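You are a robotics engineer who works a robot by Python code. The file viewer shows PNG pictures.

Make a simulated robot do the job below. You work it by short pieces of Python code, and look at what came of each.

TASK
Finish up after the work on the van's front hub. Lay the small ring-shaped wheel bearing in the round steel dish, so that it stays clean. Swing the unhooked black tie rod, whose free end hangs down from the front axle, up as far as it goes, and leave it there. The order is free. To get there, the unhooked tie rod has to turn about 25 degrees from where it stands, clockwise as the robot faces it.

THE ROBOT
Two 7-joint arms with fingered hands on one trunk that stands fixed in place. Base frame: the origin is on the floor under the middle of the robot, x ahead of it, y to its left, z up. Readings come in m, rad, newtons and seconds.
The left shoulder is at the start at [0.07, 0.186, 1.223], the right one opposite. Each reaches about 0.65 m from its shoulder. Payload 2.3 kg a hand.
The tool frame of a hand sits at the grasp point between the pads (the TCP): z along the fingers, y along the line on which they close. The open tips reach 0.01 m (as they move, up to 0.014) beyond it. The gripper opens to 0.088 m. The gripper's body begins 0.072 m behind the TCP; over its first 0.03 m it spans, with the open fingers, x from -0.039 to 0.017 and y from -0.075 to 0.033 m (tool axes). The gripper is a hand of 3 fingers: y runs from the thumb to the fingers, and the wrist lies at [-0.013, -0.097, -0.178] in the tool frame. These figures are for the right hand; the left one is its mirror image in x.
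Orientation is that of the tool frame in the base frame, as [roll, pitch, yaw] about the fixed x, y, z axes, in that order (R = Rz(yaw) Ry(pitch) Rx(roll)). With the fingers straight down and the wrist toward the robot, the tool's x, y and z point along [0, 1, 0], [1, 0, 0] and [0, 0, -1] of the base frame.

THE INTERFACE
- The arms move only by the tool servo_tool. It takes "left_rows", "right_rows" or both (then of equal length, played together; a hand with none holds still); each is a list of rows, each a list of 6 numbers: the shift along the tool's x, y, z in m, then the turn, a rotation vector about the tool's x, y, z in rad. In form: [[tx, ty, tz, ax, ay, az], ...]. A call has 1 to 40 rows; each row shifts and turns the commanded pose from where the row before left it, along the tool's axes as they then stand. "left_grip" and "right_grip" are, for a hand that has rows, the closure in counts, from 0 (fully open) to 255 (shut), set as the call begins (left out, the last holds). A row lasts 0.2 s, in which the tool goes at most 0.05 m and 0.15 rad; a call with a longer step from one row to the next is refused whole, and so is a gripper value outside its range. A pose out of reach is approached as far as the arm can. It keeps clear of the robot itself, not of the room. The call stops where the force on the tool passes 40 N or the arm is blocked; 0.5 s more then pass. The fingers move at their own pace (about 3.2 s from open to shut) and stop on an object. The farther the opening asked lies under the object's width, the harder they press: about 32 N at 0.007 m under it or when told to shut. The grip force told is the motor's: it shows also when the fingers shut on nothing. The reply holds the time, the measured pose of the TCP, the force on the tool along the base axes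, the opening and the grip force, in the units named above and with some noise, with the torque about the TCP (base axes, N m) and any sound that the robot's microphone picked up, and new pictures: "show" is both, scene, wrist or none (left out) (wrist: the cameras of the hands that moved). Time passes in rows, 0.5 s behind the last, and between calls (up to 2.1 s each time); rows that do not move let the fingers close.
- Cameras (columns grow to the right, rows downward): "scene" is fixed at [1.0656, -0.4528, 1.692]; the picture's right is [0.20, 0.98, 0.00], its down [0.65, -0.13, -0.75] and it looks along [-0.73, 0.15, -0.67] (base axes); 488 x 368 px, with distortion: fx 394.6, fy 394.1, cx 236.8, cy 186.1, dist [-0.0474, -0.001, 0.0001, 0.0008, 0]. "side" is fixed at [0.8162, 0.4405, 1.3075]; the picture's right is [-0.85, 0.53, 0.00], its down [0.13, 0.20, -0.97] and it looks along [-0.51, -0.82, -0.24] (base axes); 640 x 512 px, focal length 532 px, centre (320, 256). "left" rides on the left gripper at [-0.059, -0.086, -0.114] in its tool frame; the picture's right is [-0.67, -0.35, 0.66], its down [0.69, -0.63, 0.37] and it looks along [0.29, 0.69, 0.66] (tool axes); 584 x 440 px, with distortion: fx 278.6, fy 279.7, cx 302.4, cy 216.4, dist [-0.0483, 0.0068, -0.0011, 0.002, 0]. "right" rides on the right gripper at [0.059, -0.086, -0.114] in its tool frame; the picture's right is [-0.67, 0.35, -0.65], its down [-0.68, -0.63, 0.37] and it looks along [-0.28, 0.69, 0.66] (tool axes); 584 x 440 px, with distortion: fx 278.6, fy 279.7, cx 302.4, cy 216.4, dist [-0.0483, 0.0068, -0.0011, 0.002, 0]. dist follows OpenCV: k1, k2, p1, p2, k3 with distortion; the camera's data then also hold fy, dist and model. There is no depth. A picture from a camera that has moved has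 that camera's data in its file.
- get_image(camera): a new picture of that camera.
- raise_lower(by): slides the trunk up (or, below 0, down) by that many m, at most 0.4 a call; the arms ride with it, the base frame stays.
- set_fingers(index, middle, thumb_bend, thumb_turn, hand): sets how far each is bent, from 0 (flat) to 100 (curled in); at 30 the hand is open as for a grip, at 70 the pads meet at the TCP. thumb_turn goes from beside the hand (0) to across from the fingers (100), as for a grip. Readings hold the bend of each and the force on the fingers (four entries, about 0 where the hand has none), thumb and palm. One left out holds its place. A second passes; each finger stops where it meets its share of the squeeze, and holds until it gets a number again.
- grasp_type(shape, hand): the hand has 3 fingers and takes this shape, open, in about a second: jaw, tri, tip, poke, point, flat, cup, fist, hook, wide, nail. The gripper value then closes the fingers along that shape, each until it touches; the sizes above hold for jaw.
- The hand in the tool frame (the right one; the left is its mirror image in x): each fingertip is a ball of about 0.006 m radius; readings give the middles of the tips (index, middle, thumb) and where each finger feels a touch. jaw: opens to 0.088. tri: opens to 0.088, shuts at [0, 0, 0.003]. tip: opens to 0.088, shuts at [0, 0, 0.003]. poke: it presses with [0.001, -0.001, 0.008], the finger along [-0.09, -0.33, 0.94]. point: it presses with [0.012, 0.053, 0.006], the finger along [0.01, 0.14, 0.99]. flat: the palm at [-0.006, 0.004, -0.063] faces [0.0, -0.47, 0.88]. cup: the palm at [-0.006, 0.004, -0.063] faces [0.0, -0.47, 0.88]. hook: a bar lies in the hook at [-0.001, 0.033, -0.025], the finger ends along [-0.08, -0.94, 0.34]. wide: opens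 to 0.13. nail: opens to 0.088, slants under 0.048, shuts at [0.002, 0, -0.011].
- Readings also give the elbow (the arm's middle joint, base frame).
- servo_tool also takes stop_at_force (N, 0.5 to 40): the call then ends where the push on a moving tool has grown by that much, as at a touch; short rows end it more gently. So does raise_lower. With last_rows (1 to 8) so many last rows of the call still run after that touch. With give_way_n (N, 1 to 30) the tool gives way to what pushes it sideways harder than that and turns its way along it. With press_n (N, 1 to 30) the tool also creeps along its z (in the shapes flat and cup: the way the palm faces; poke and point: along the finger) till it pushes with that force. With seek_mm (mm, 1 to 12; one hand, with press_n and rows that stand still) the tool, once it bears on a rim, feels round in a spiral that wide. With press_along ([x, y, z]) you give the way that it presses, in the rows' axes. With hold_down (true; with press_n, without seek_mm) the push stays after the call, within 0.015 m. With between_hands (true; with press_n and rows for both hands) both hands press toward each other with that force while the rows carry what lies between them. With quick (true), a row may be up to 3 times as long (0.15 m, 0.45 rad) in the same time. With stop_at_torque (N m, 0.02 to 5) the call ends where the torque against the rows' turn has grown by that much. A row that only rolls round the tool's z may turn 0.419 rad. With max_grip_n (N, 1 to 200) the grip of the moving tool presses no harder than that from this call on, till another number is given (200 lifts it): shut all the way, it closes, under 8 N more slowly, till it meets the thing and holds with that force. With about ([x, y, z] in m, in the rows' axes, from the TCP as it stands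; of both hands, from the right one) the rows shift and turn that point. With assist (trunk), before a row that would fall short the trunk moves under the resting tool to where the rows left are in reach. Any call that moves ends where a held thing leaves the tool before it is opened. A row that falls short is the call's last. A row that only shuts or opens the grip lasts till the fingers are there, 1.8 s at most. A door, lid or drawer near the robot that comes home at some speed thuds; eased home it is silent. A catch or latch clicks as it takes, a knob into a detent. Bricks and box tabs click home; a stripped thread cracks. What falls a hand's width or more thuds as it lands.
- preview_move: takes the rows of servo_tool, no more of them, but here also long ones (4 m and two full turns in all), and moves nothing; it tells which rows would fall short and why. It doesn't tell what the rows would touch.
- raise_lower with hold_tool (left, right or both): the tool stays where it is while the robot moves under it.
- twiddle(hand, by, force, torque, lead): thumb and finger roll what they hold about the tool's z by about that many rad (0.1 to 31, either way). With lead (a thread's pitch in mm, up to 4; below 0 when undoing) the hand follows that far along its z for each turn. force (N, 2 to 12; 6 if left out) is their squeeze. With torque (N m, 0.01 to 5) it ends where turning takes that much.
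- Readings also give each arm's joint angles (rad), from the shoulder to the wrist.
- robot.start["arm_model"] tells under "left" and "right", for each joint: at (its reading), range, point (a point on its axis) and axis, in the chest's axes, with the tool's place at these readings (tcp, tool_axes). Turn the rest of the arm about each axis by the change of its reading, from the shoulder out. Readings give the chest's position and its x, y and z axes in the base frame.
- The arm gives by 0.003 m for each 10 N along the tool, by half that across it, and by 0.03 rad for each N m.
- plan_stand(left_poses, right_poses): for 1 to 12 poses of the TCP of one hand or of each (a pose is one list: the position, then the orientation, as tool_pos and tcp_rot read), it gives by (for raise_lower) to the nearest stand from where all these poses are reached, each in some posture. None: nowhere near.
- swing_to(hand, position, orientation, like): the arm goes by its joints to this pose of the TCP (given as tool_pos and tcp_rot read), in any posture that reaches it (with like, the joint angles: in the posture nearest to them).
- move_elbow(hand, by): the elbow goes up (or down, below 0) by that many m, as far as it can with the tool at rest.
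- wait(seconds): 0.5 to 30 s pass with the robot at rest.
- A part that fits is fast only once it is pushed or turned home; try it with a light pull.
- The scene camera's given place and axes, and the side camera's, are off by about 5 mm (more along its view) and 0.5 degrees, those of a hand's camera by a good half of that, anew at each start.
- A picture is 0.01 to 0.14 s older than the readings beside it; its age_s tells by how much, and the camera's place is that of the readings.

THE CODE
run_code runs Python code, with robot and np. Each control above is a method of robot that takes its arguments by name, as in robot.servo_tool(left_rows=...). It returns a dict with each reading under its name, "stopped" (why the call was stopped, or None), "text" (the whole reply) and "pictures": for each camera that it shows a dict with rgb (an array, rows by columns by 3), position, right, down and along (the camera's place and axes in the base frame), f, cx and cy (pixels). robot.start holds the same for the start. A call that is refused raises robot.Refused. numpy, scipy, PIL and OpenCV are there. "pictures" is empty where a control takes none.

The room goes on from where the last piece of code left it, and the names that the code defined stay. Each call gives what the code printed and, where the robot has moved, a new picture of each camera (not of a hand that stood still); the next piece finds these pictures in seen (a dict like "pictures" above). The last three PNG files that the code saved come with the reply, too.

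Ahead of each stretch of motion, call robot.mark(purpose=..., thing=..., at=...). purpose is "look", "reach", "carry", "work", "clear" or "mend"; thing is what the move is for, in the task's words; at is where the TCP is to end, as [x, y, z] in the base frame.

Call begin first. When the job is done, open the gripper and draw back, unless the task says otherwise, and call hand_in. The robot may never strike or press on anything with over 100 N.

Request:
begin()

```text
The code runs in /workdir/runs/start0.
clock: 0.0
left_tool_pos: [0.3791, -0.0178, 1.3057]
left_tcp_rot: [3.14, 0.0, 1.57]
left_wrist_force: [0.2, 0.3, 0.4]
left_ft_torque: [-0.01, 0.0, 0.01]
left_gripper_width: 0.0878
left_gripper_force: 0.0
left_shape: jaw
left_bend: [30.0, 30.0, 30.0, 97.0]
left_finger forces: [0.0, 0.1, 0.0, 0.1, 0.0, 0.0]
left_fingertips: [[-0.0044, 0.0491, 0.0025], [0.0098, 0.0494, 0.0035], [0.0003, -0.0493, 0.0007]]
left_joint angles: [2.44, 0.084, 1.62, 1.251, 1.759, 1.702, -1.955]
left_elbow: [0.2182, 0.1826, 1.3998]
right_tool_pos: [0.2813, -0.3557, 1.3074]
right_tcp_rot: [3.142, 0.001, 1.57]
right_wrist_force: [-0.5, 0.1, 0.3]
right_ft_torque: [0.03, 0.04, 0.0]
right_gripper_width: 0.0876
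right_gripper_force: 0.1
right_shape: jaw
right_bend: [30.0, 30.0, 30.0, 97.0]
right_finger forces: [0.1, 0.0, 0.0, 0.0, 0.0, 0.0]
right_fingertips: [[0.0052, 0.0491, 0.002], [-0.0092, 0.0503, 0.003], [0.0001, -0.0503, 0.0006]]
right_joint angles: [2.969, -0.18, -1.3, 1.618, 0.836, -1.461, -1.292]
right_elbow: [0.1159, -0.1673, 1.4456]
trunk travel left (down, up): [-0.781, 0.059]
chest position: [0.0048, -0.0029, 1.2234]
chest axes: [[1.0, 0.0, -0.0033], [0.0, 1.0, 0.0018], [0.0033, -0.0018, 1.0]]
at 0 s; pictures: scene, right, left, side
```

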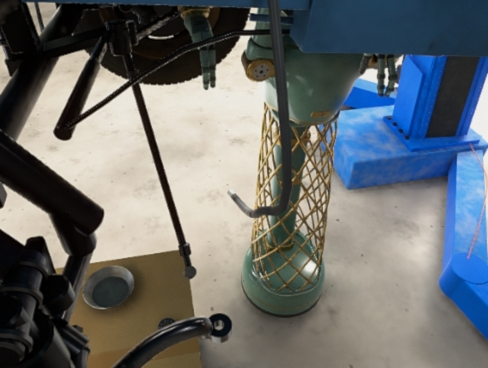

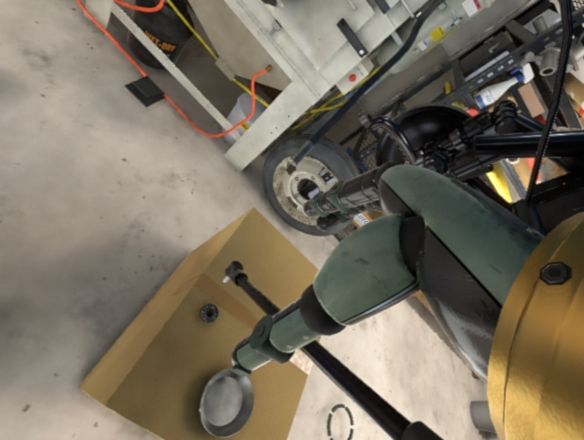

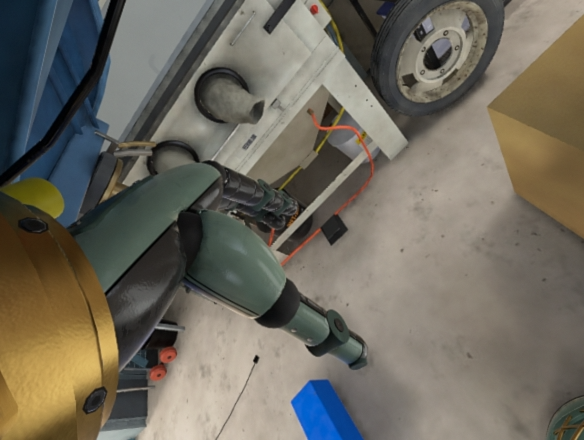

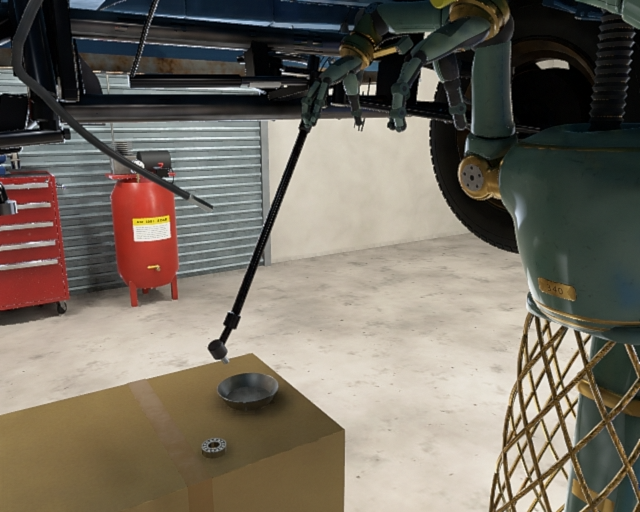

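```python
from PIL import Image
import json
print(robot.start.keys())
P=robot.start['pictures']
for k,v in P.items():
    print(k,{a:(b if a!='rgb' else b.shape) for a,b in v.items()})
print(robot.start['arm_model'])
def save(rgb,name,box=None,s=2):
    im=Image.fromarray(np.asarray(rgb).astype('uint8'))
    if box: im=im.crop(box)
    im=im.resize((int(im.width*s),int(im.height*s)),Image.LANCZOS); im.save(name)
save(P['scene']['rgb'],'a.png',s=3);save(P['side']['rgb'],'b.png',s=2.2);save(P['right']['rgb'],'c.png',s=2.4)
```

```text
dict_keys(['stopped', 'text', 'clock', 'left_tool_pos', 'left_tcp_rot', 'left_wrist_force', 'left_ft_torque', 'left_gripper_width', 'left_gripper_force', 'left_shape', 'left_bend', 'left_finger forces', 'left_fingertips', 'left_joint angles', 'left_elbow', 'right_tool_pos', 'right_tcp_rot', 'right_wrist_force', 'right_ft_torque', 'right_gripper_width', 'right_gripper_force', 'right_shape', 'right_bend', 'right_finger forces', 'right_fingertips', 'right_joint angles', 'right_elbow', 'trunk travel left (down, up)', 'chest position', 'chest axes', 'pictures', 'arm_model'])
scene {'position': array([ 1.0656, -0.4528,  1.692 ]), 'right': array([0.2021, 0.9794, 0.    ]), 'down': array([ 0.6527, -0.1347, -0.7456]), 'along': array([-0.7302,  0.1507, -0.6664]), 'f': 394.6, 'cx': 236.8, 'cy': 186.1, 'fy': 394.1, 'dist': array([-0.0474, -0.001 ,  0.0001,  0.0008,  0.    ]), 'model': 'radial', 'age_s': 0.059, 'rgb': (368, 488, 3)}
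right {'position': array([ 0.1956, -0.2968,  1.4215]), 'right': array([ 0.3498, -0.6695,  0.6553]), 'down': array([-0.6281, -0.6866, -0.3662]), 'along': array([ 0.6951, -0.2835, -0.6606]), 'f': 278.6, 'cx': 302.4, 'cy': 216.4, 'fy': 279.7, 'dist': array([-0.0483,  0.0068, -0.0011,  0.002 ,  0.    ]), 'model': 'radial', 'age_s': 0.039, 'rgb': (440, 584, 3)}
left {'position': array([ 0.2933, -0.0759,  1.4213]), 'right': array([-0.349 , -0.669 , -0.6563]), 'down': array([-0.6281,  0.6867, -0.366 ]), 'along': array([ 0.6955,  0.2845, -0.6599]), 'f': 278.6, 'cx': 302.4, 'cy': 216.4, 'fy': 279.7, 'dist': array([-0.0483,  0.0068, -0.0011,  0.002 ,  0.    ]), 'model': 'radial', 'age_s': 0.037, 'rgb': (440, 584, 3)}
side {'position': array([0.8162, 0.4405, 1.3075]), 'right': array([-0.8486,  0.529 ,  0.    ]), 'down': array([ 0.1274,  0.2044, -0.9706]), 'along': array([-0.5134, -0.8236, -0.2409]), 'f': 531.7, 'cx': 320.0, 'cy': 256.0, 'age_s': 0.07, 'rgb': (512, 640, 3)}
{'left': {'at': [2.44032, 0.08395, 1.61879, 1.25192, 1.75964, 1.701, -1.95547], 'range': [[-1.15192, 2.96706], [-0.40143, 2.56563], [-2.56563, 2.56563], [0.03491, 2.51327], [-2.86234, 2.86234], [-2.00713, 2.00713], [-3.00197, 3.00197]], 'point': [[0.066, 0.1344, -0.0003], [0.066, 0.1881, -0.0004], [0.11, 0.1939, 0.052], [0.2129, 0.1847, 0.1765], [0.2415, 0.1317, 0.2148], [0.2726, -0.0002, 0.2624], [0.3061, -0.0003, 0.2187]], 'axis': [[0.0, -1.0, 0.0018], [-0.7661, 0.0011, 0.6427], [-0.6404, -0.0852, -0.7633], [0.7678, -0.049, -0.6388], [-0.217, 0.9183, -0.3312], [0.7362, 0.3767, 0.5622], [-0.6075, 0.0016, 0.7944]], 'slides': [False, False, False, False, False, False, False], 'tcp': [0.3708, -0.0133, 0.0853], 'tool_axes': [[-0.0003, 1.0, -0.0023], [1.0, 0.0003, 0.0071], [0.0071, -0.0023, -1.0]]}, 'right': {'at': [2.96846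, -0.18012, -1.3001, 1.61792, 0.83654, -1.45997, -1.29137], 'range': [[-1.15192, 2.96706], [-0.40143, 2.56563], [-2.56563, 2.56563], [0.03491, 2.51327], [-2.86234, 2.86234], [-2.00713, 2.00713], [-3.00197, 3.00197]], 'point': [[0.066, -0.1301, 0.0002], [0.066, -0.1838, 0.0003], [0.0774, -0.1714, 0.0668], [0.1108, -0.1642, 0.225], [0.1342, -0.2257, 0.2529], [0.1751, -0.3628, 0.2645], [0.2084, -0.363, 0.2207]], 'axis': [[0.0, -1.0, 0.0018], [0.9856, -0.0003, -0.1691], [0.1664, 0.1809, 0.9693], [0.9416, 0.2627, -0.2106], [0.2845, -0.9553, 0.0808], [-0.7645, -0.277, -0.5821], [0.6064, -0.0024, -0.7952]], 'slides': [False, False, False, False, False, False, False], 'tcp': [0.273, -0.3507, 0.0872], 'tool_axes': [[0.0004, 1.0, -0.0027], [1.0, -0.0004, 0.0057], [0.0057, -0.0027, -1.0]]}}
at 0 s; pictures: a.png, b.png, c.png
```

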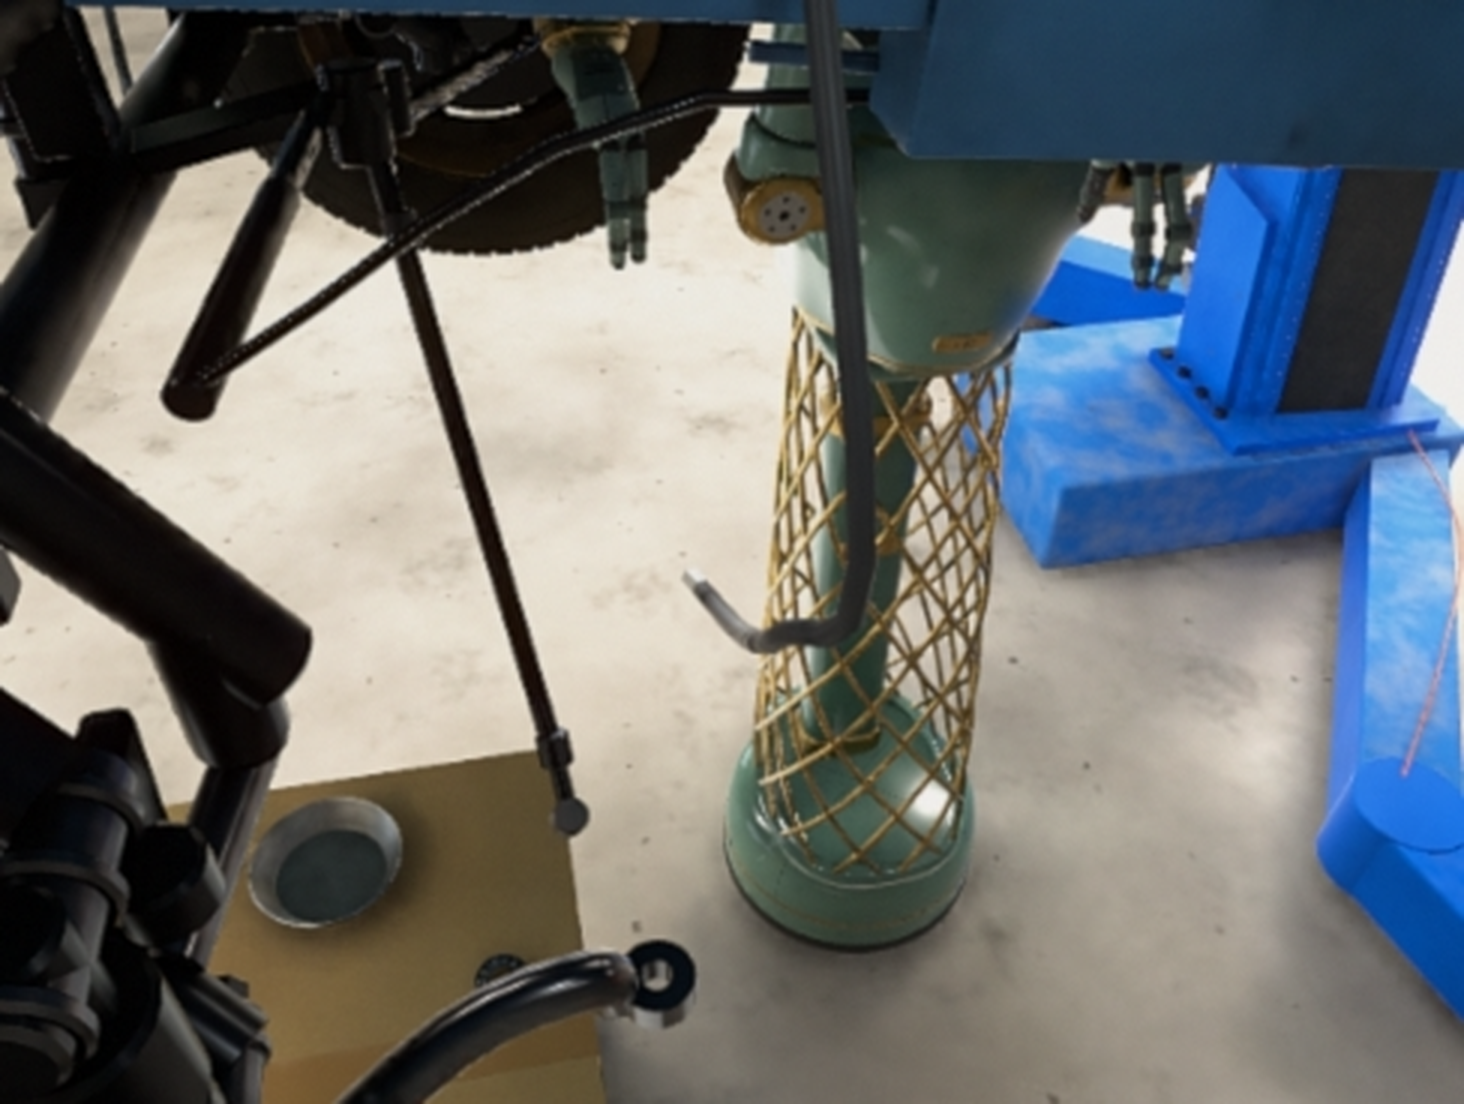

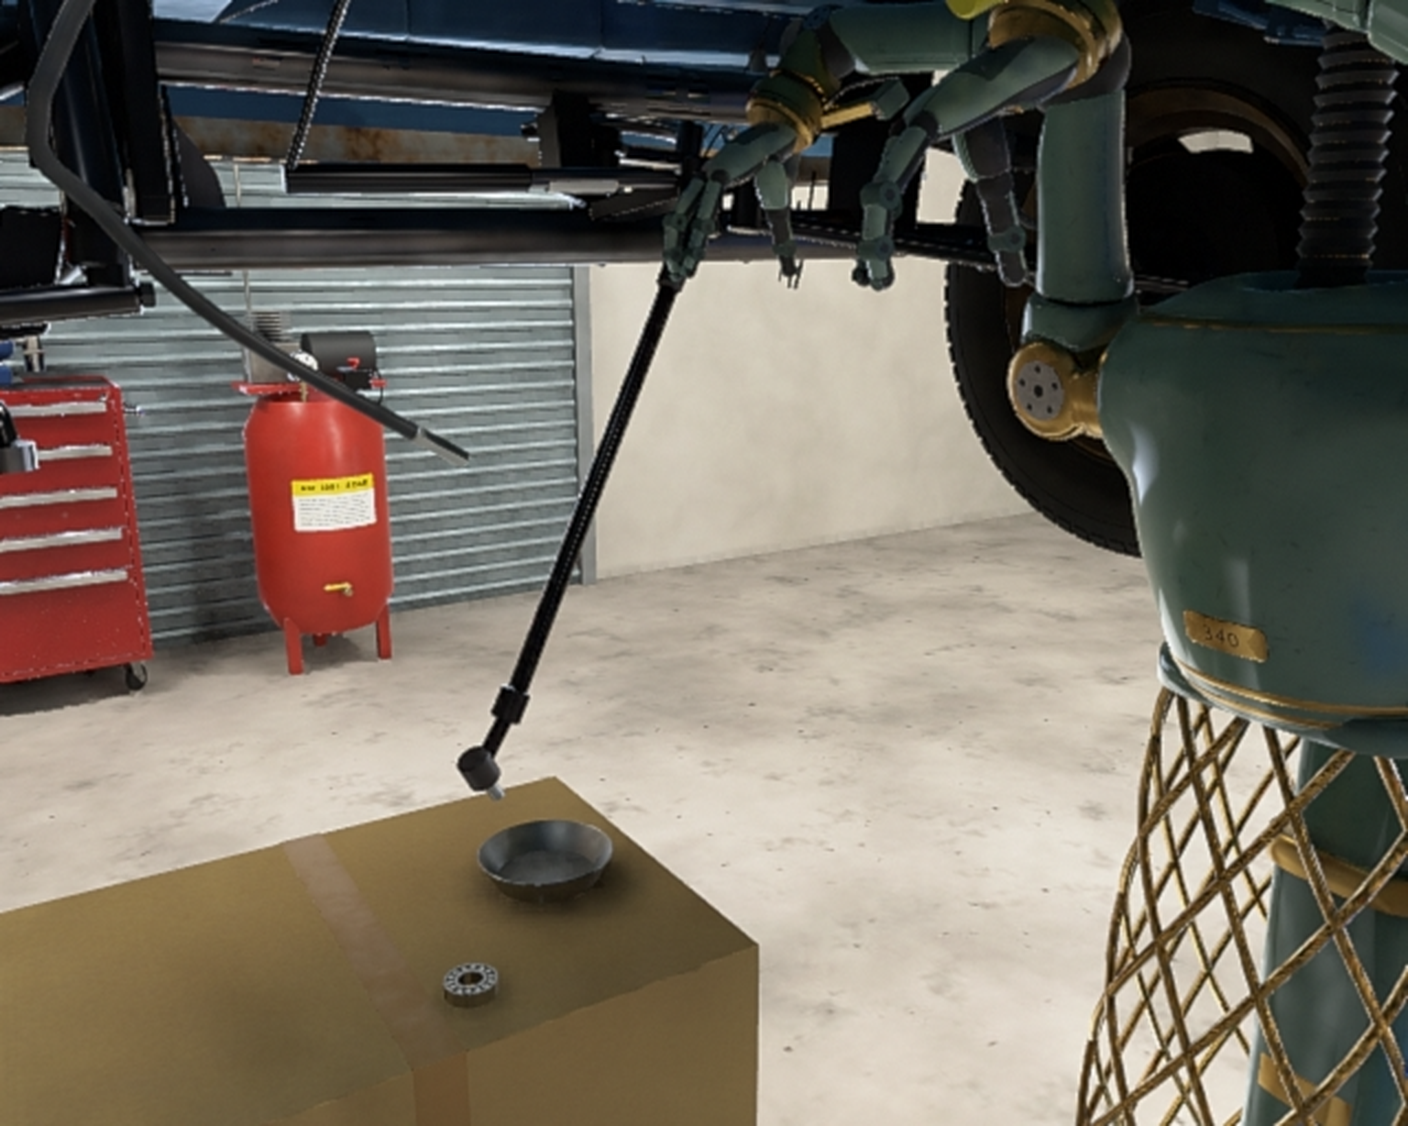

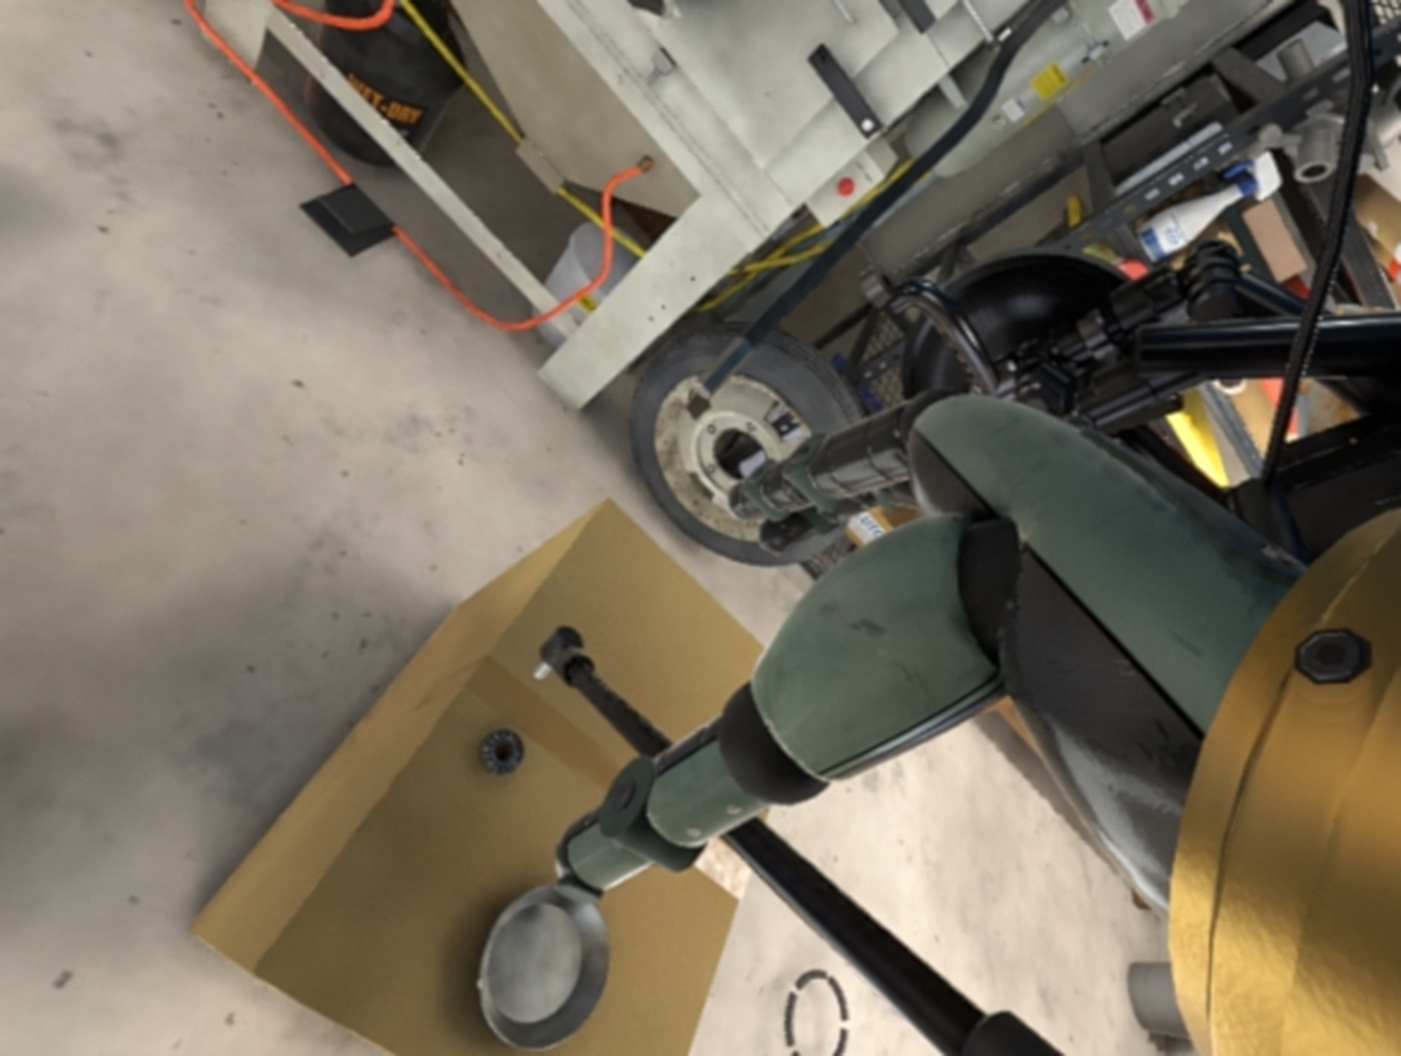

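```python
import cv2
from scipy.spatial.transform import Rotation as Ro
from PIL import ImageDraw
def KD(c):
    K=np.array([[c['f'],0,c['cx']],[0,c.get('fy',c['f']),c['cy']],[0,0,1.]])
    return K,np.array(c.get('dist',np.zeros(5)),float)
def camR(c): return np.array([c['right'],c['down'],c['along']],float)
def ray(c,uv):
    K,D=KD(c)
    p=cv2.undistortPoints(np.array([[uv]],float),K,D)[0,0]
    d=camR(c).T@np.array([p[0],p[1],1]); return np.array(c['position'],float),d/np.linalg.norm(d)
def proj(c,X):
    X=np.atleast_2d(np.array(X,float)); K,D=KD(c)
    pc=(X-np.array(c['position']))@camR(c).T
    return cv2.projectPoints(pc,np.zeros(3),np.zeros(3),K,D)[0][:,0]
def tri(*obs):
    A=np.zeros((3,3));b=np.zeros(3)
    for c,uv in obs:
        o,d=ray(c,uv);M=np.eye(3)-np.outer(d,d);A+=M;b+=M@o
    X=np.linalg.solve(A,b)
    return X,[np.round(proj(c,X)[0]-np.array(uv),1) for c,uv in obs]
def onz(c,uv,z):
    o,d=ray(c,uv);return o+d*(z-o[2])/d[2]
def crop(c,box,s=6,g=1.0,step=10,pts=None):
    rgb=np.asarray(c['rgb']).astype(float)/255
    im=Image.fromarray((rgb**g*255).astype('uint8')).crop(box)
    im=im.resize((im.width*s,im.height*s),Image.BICUBIC);d=ImageDraw.Draw(im)
    for x in range(-(-box[0]//step)*step,box[2],step):
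        X=(x-box[0]+.5)*s;d.line([X,0,X,6],fill='yellow');d.text((X+2,6),str(x),fill='yellow')
    for y in range(-(-box[1]//step)*step,box[3],step):
        Y=(y-box[1]+.5)*s;d.line([0,Y,6,Y],fill='yellow');d.text((8,Y-4),str(y),fill='yellow')
    if pts is not None:
        for u,v in pts:
            X=(u-box[0]+.5)*s;Y=(v-box[1]+.5)*s;d.ellipse([X-2,Y-2,X+2,Y+2],fill='red')
    return im
def cat(ims,name):
    W=sum(i.width for i in ims);H=max(i.height for i in ims);o=Image.new('RGB',(W,H));x=0
    for i in ims:o.paste(i,(x,0));x+=i.width
    o.save(name)
S0,D0,R0,L0=P['scene'],P['side'],P['right'],P['left']
cat([crop(S0,(70,230,230,350),5),crop(D0,(190,300,300,470),5)],'a.png')
cat([crop(S0,(60,0,220,130),6,g=0.5)],'b.png')
cat([crop(D0,(220,0,440,170),6,g=0.5)],'c.png')
```

```text
at 0 s; pictures: a.png, b.png, c.png
```

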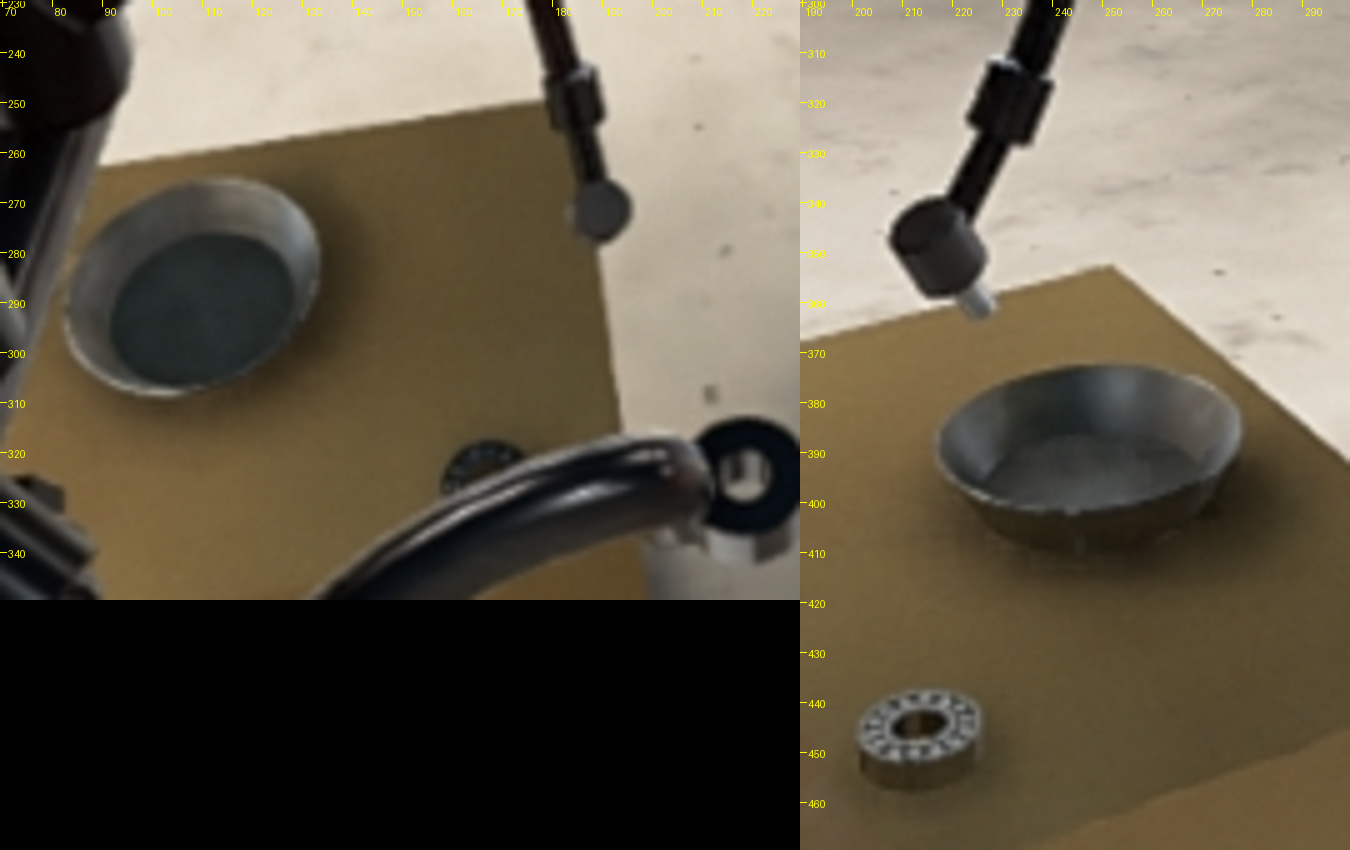

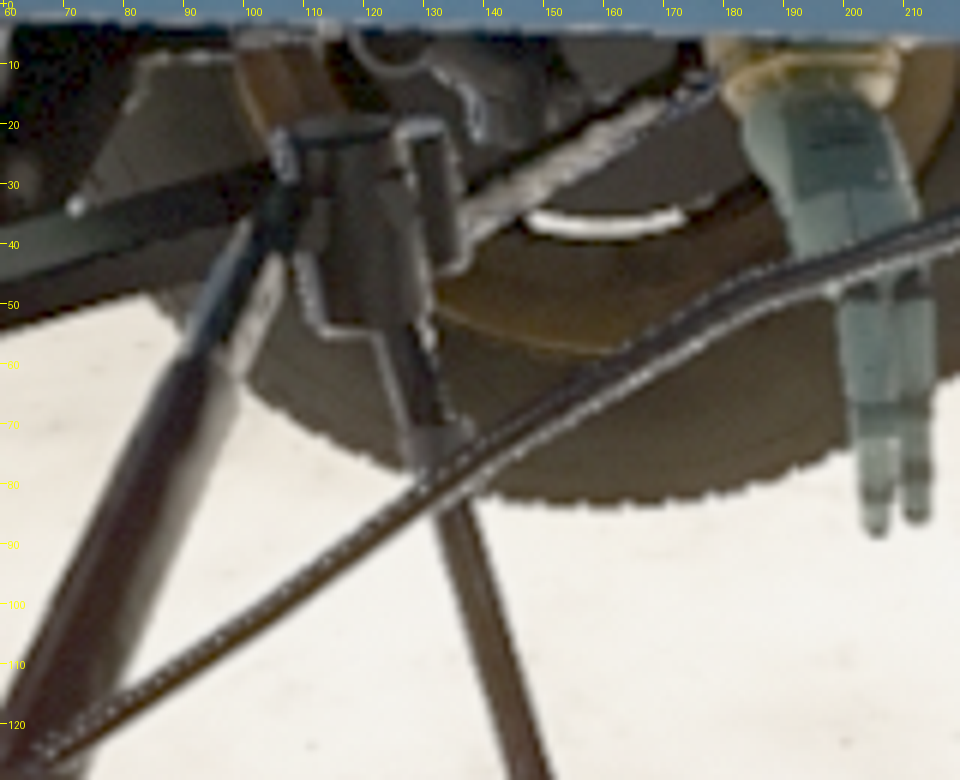

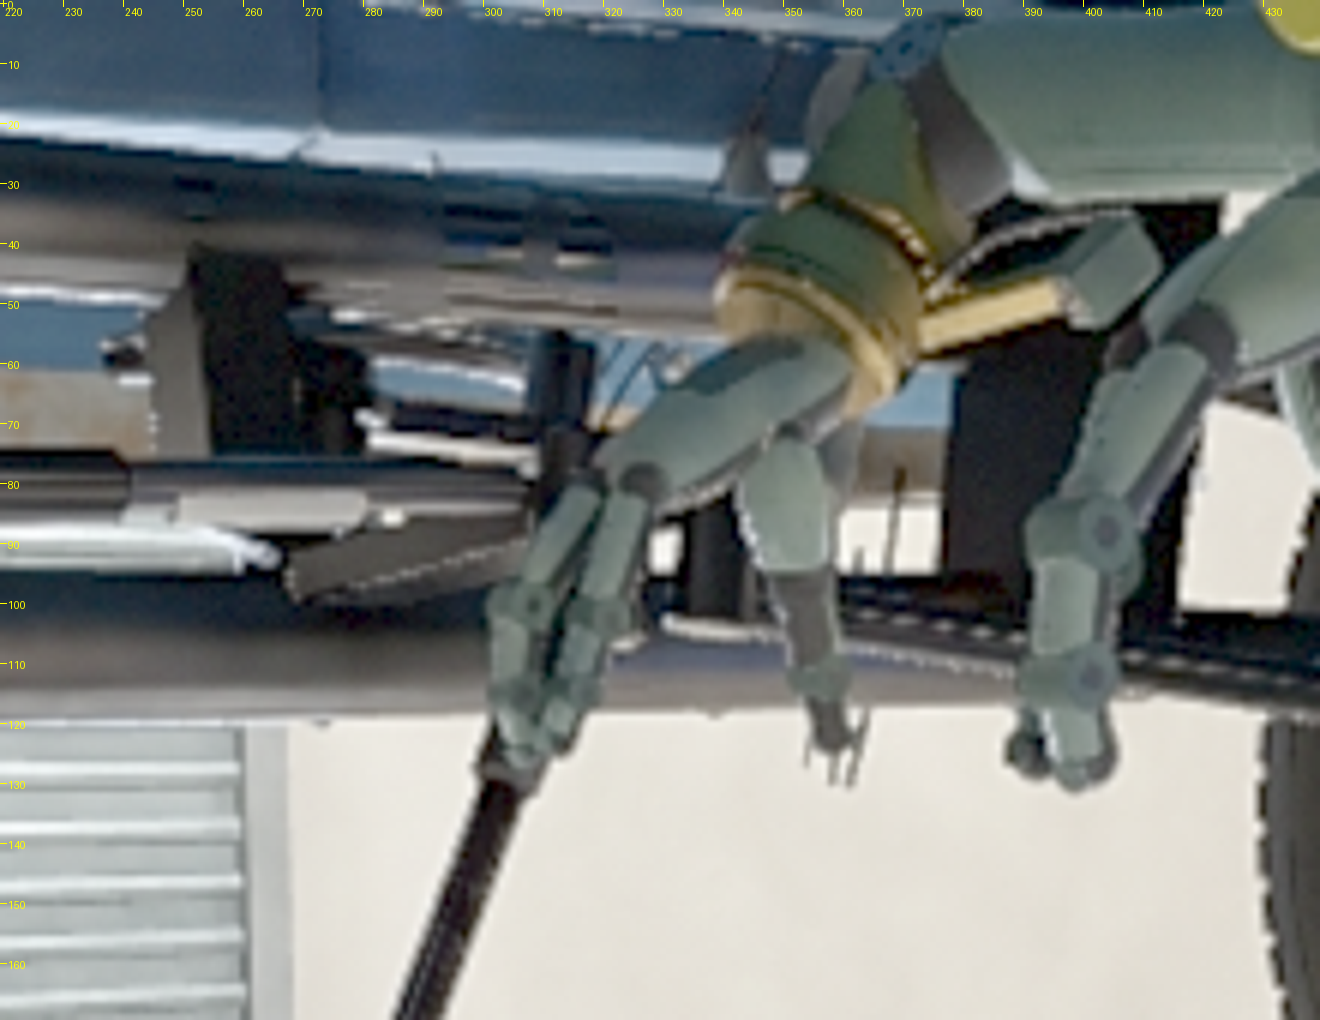

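```python
cat([crop(R0,(180,245,300,440),6,g=0.7)],'a.png')
cat([crop(R0,(280,300,500,440),6,g=0.6)],'b.png')
cat([crop(R0,(340,0,584,240),5,g=0.55)],'c.png')
print('ball',tri((S0,(189.7,271.7)),(D0,(217,349)),(R0,(233.7,269.5))))
print('clamp',tri((S0,(184.3,249.5)),(D0,(231.5,320)),(R0,(240,279))))
print('bearing',tri((S0,(166.5,325)),(D0,(213.5,444.5)),(R0,(209,312.5))))
print('dish',tri((S0,(108,287)),(D0,(247.3,387)),(R0,(226.5,402.5))))
print('upclamp',tri((S0,(132.5,75.5)),(D0,(305,126))))
print('hose tip',tri((S0,(229,191)),(D0,(213,208)),(R0,(294,162))))
print('box corner',tri((S0,(186,248)),(D0,(344,429)),(R0,(107,405))))
```

```text
ball (array([ 0.48461161, -0.44681477,  0.89800308]), [array([1.1, 1.7]), array([ 3. , -0.5]), array([2.2, 0.3])])
clamp (array([ 0.45166966, -0.45331608,  0.94639856]), [array([0.6, 1.2]), array([ 2.5, -0.1]), array([ 2. , -0.1])])
bearing (array([ 0.4717117 , -0.5299899 ,  0.64531113]), [array([1.9, 1.9]), array([ 3., -1.]), array([2.2, 0.9])])
dish (array([ 0.31556809, -0.69795598,  0.65894107]), [array([1.1, 1.3]), array([2.9, 0.1]), array([ 3. , -0.1])])
upclamp (array([ 0.25470413, -0.51424632,  1.30678629]), [array([-0.2,  1.7]), array([ 0.9, -1.6])])
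hose tip (array([ 0.51801197, -0.35196998,  1.17949209]), [array([1.6, 0.9]), array([ 1.4, -0.1]), array([2.2, 1.3])])
box corner (array([ 0.19120637, -0.45021518,  0.63466967]), [array([-0.2,  1.7]), array([ 1.9, -2. ]), array([-0.3, -0.5])])
at 0 s; pictures: a.png, b.png, c.png
```

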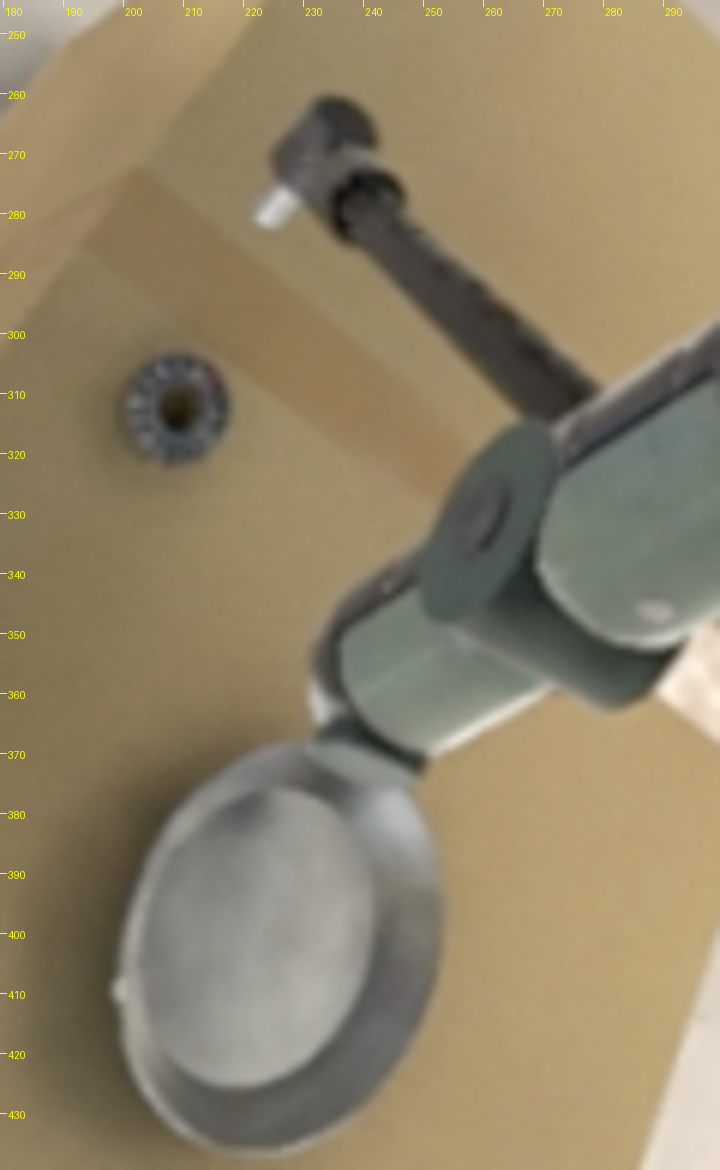

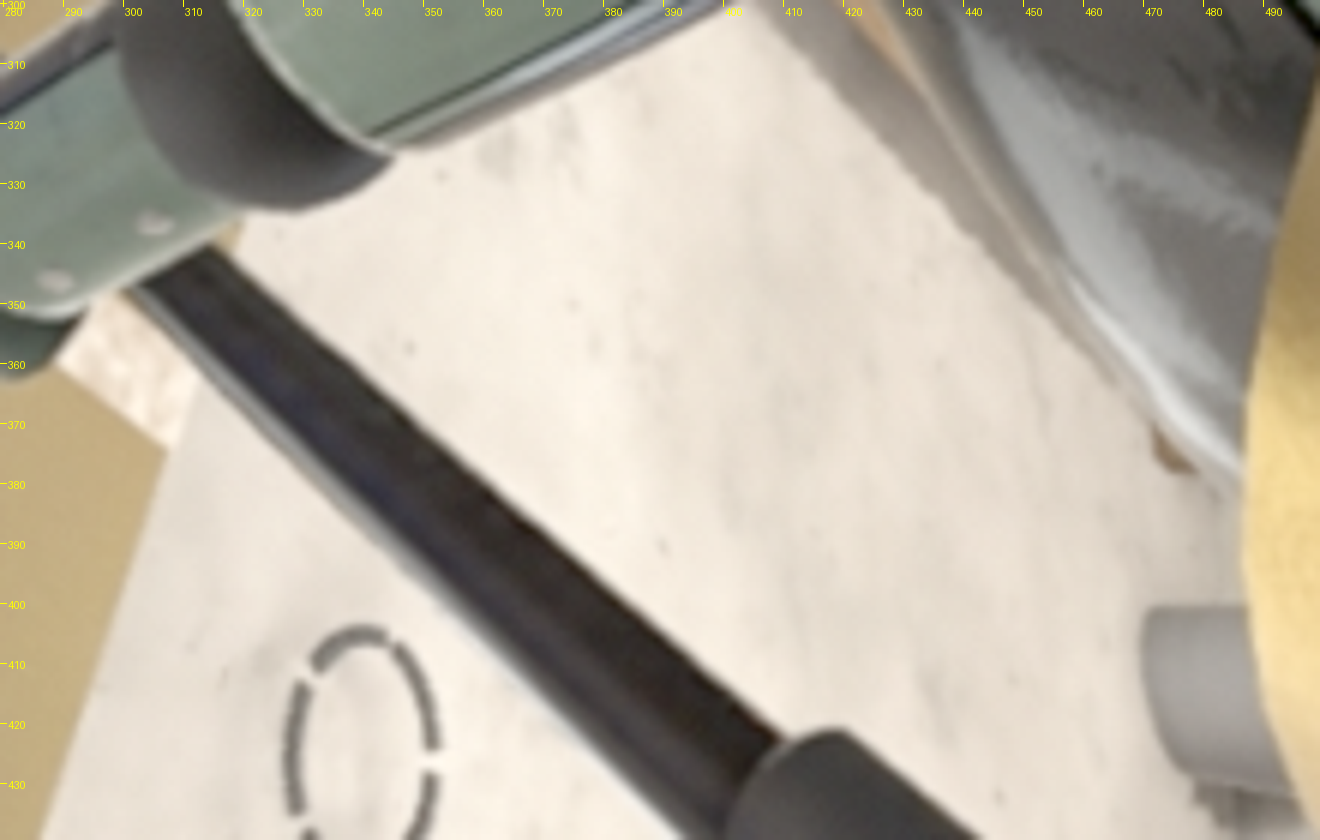

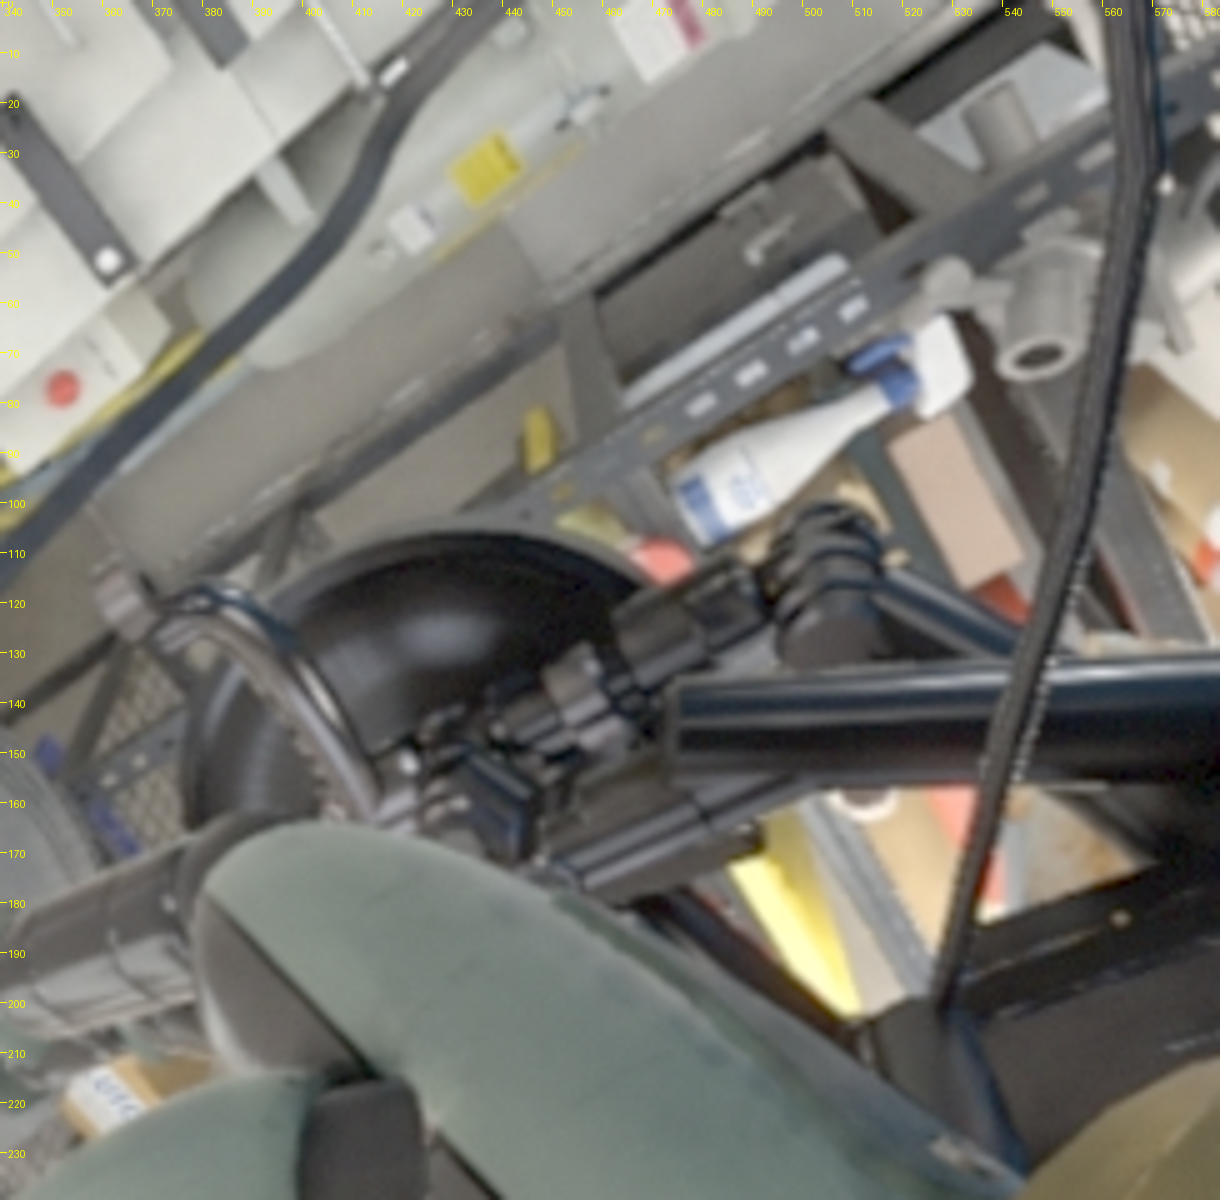

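```python
def Rof(rpy): return Ro.from_euler('xyz',rpy).as_matrix()
st=robot.start
def tips(r,h):
    return np.array(r[h+'_tool_pos'])+np.array(r[h+'_fingertips'])@Rof(r[h+'_tcp_rot']).T
T=np.vstack([tips(st,'right'),tips(st,'left')])
print(proj(S0,T),proj(D0,T),proj(R0,T[:3]))
cat([crop(S0,(185,55,235,105),12,step=5,pts=proj(S0,T)),crop(S0,(355,55,405,105),12,step=5,g=0.7,pts=proj(S0,T))],'a.png')
cat([crop(D0,(290,90,480,140),8,g=0.7,pts=proj(D0,T))],'b.png')
cat([crop(D0,(0,0,230,240),3,g=0.6,step=20),crop(S0,(215,0,320,240),4,g=0.6,step=20)],'c.png')
```

```text
[[213.30431338  86.50561842]
 [206.48436247  87.89585842]
 [204.09584726  65.60683107]
 [382.00908346  94.9351569 ]
 [388.35329673  94.81059054]
 [363.05568641  72.49757927]] [[316.33488531 125.33928815]
 [311.35652348 125.9147405 ]
 [361.97193517 124.43760507]
 [397.25649009 128.02739486]
 [405.59417943 129.06978778]
 [464.46361872 126.30072901]] [[312.96267124 208.49446656]
 [326.36850741 222.62408578]
 [247.68816032 357.67249791]]
at 0 s; pictures: a.png, b.png, c.png
```

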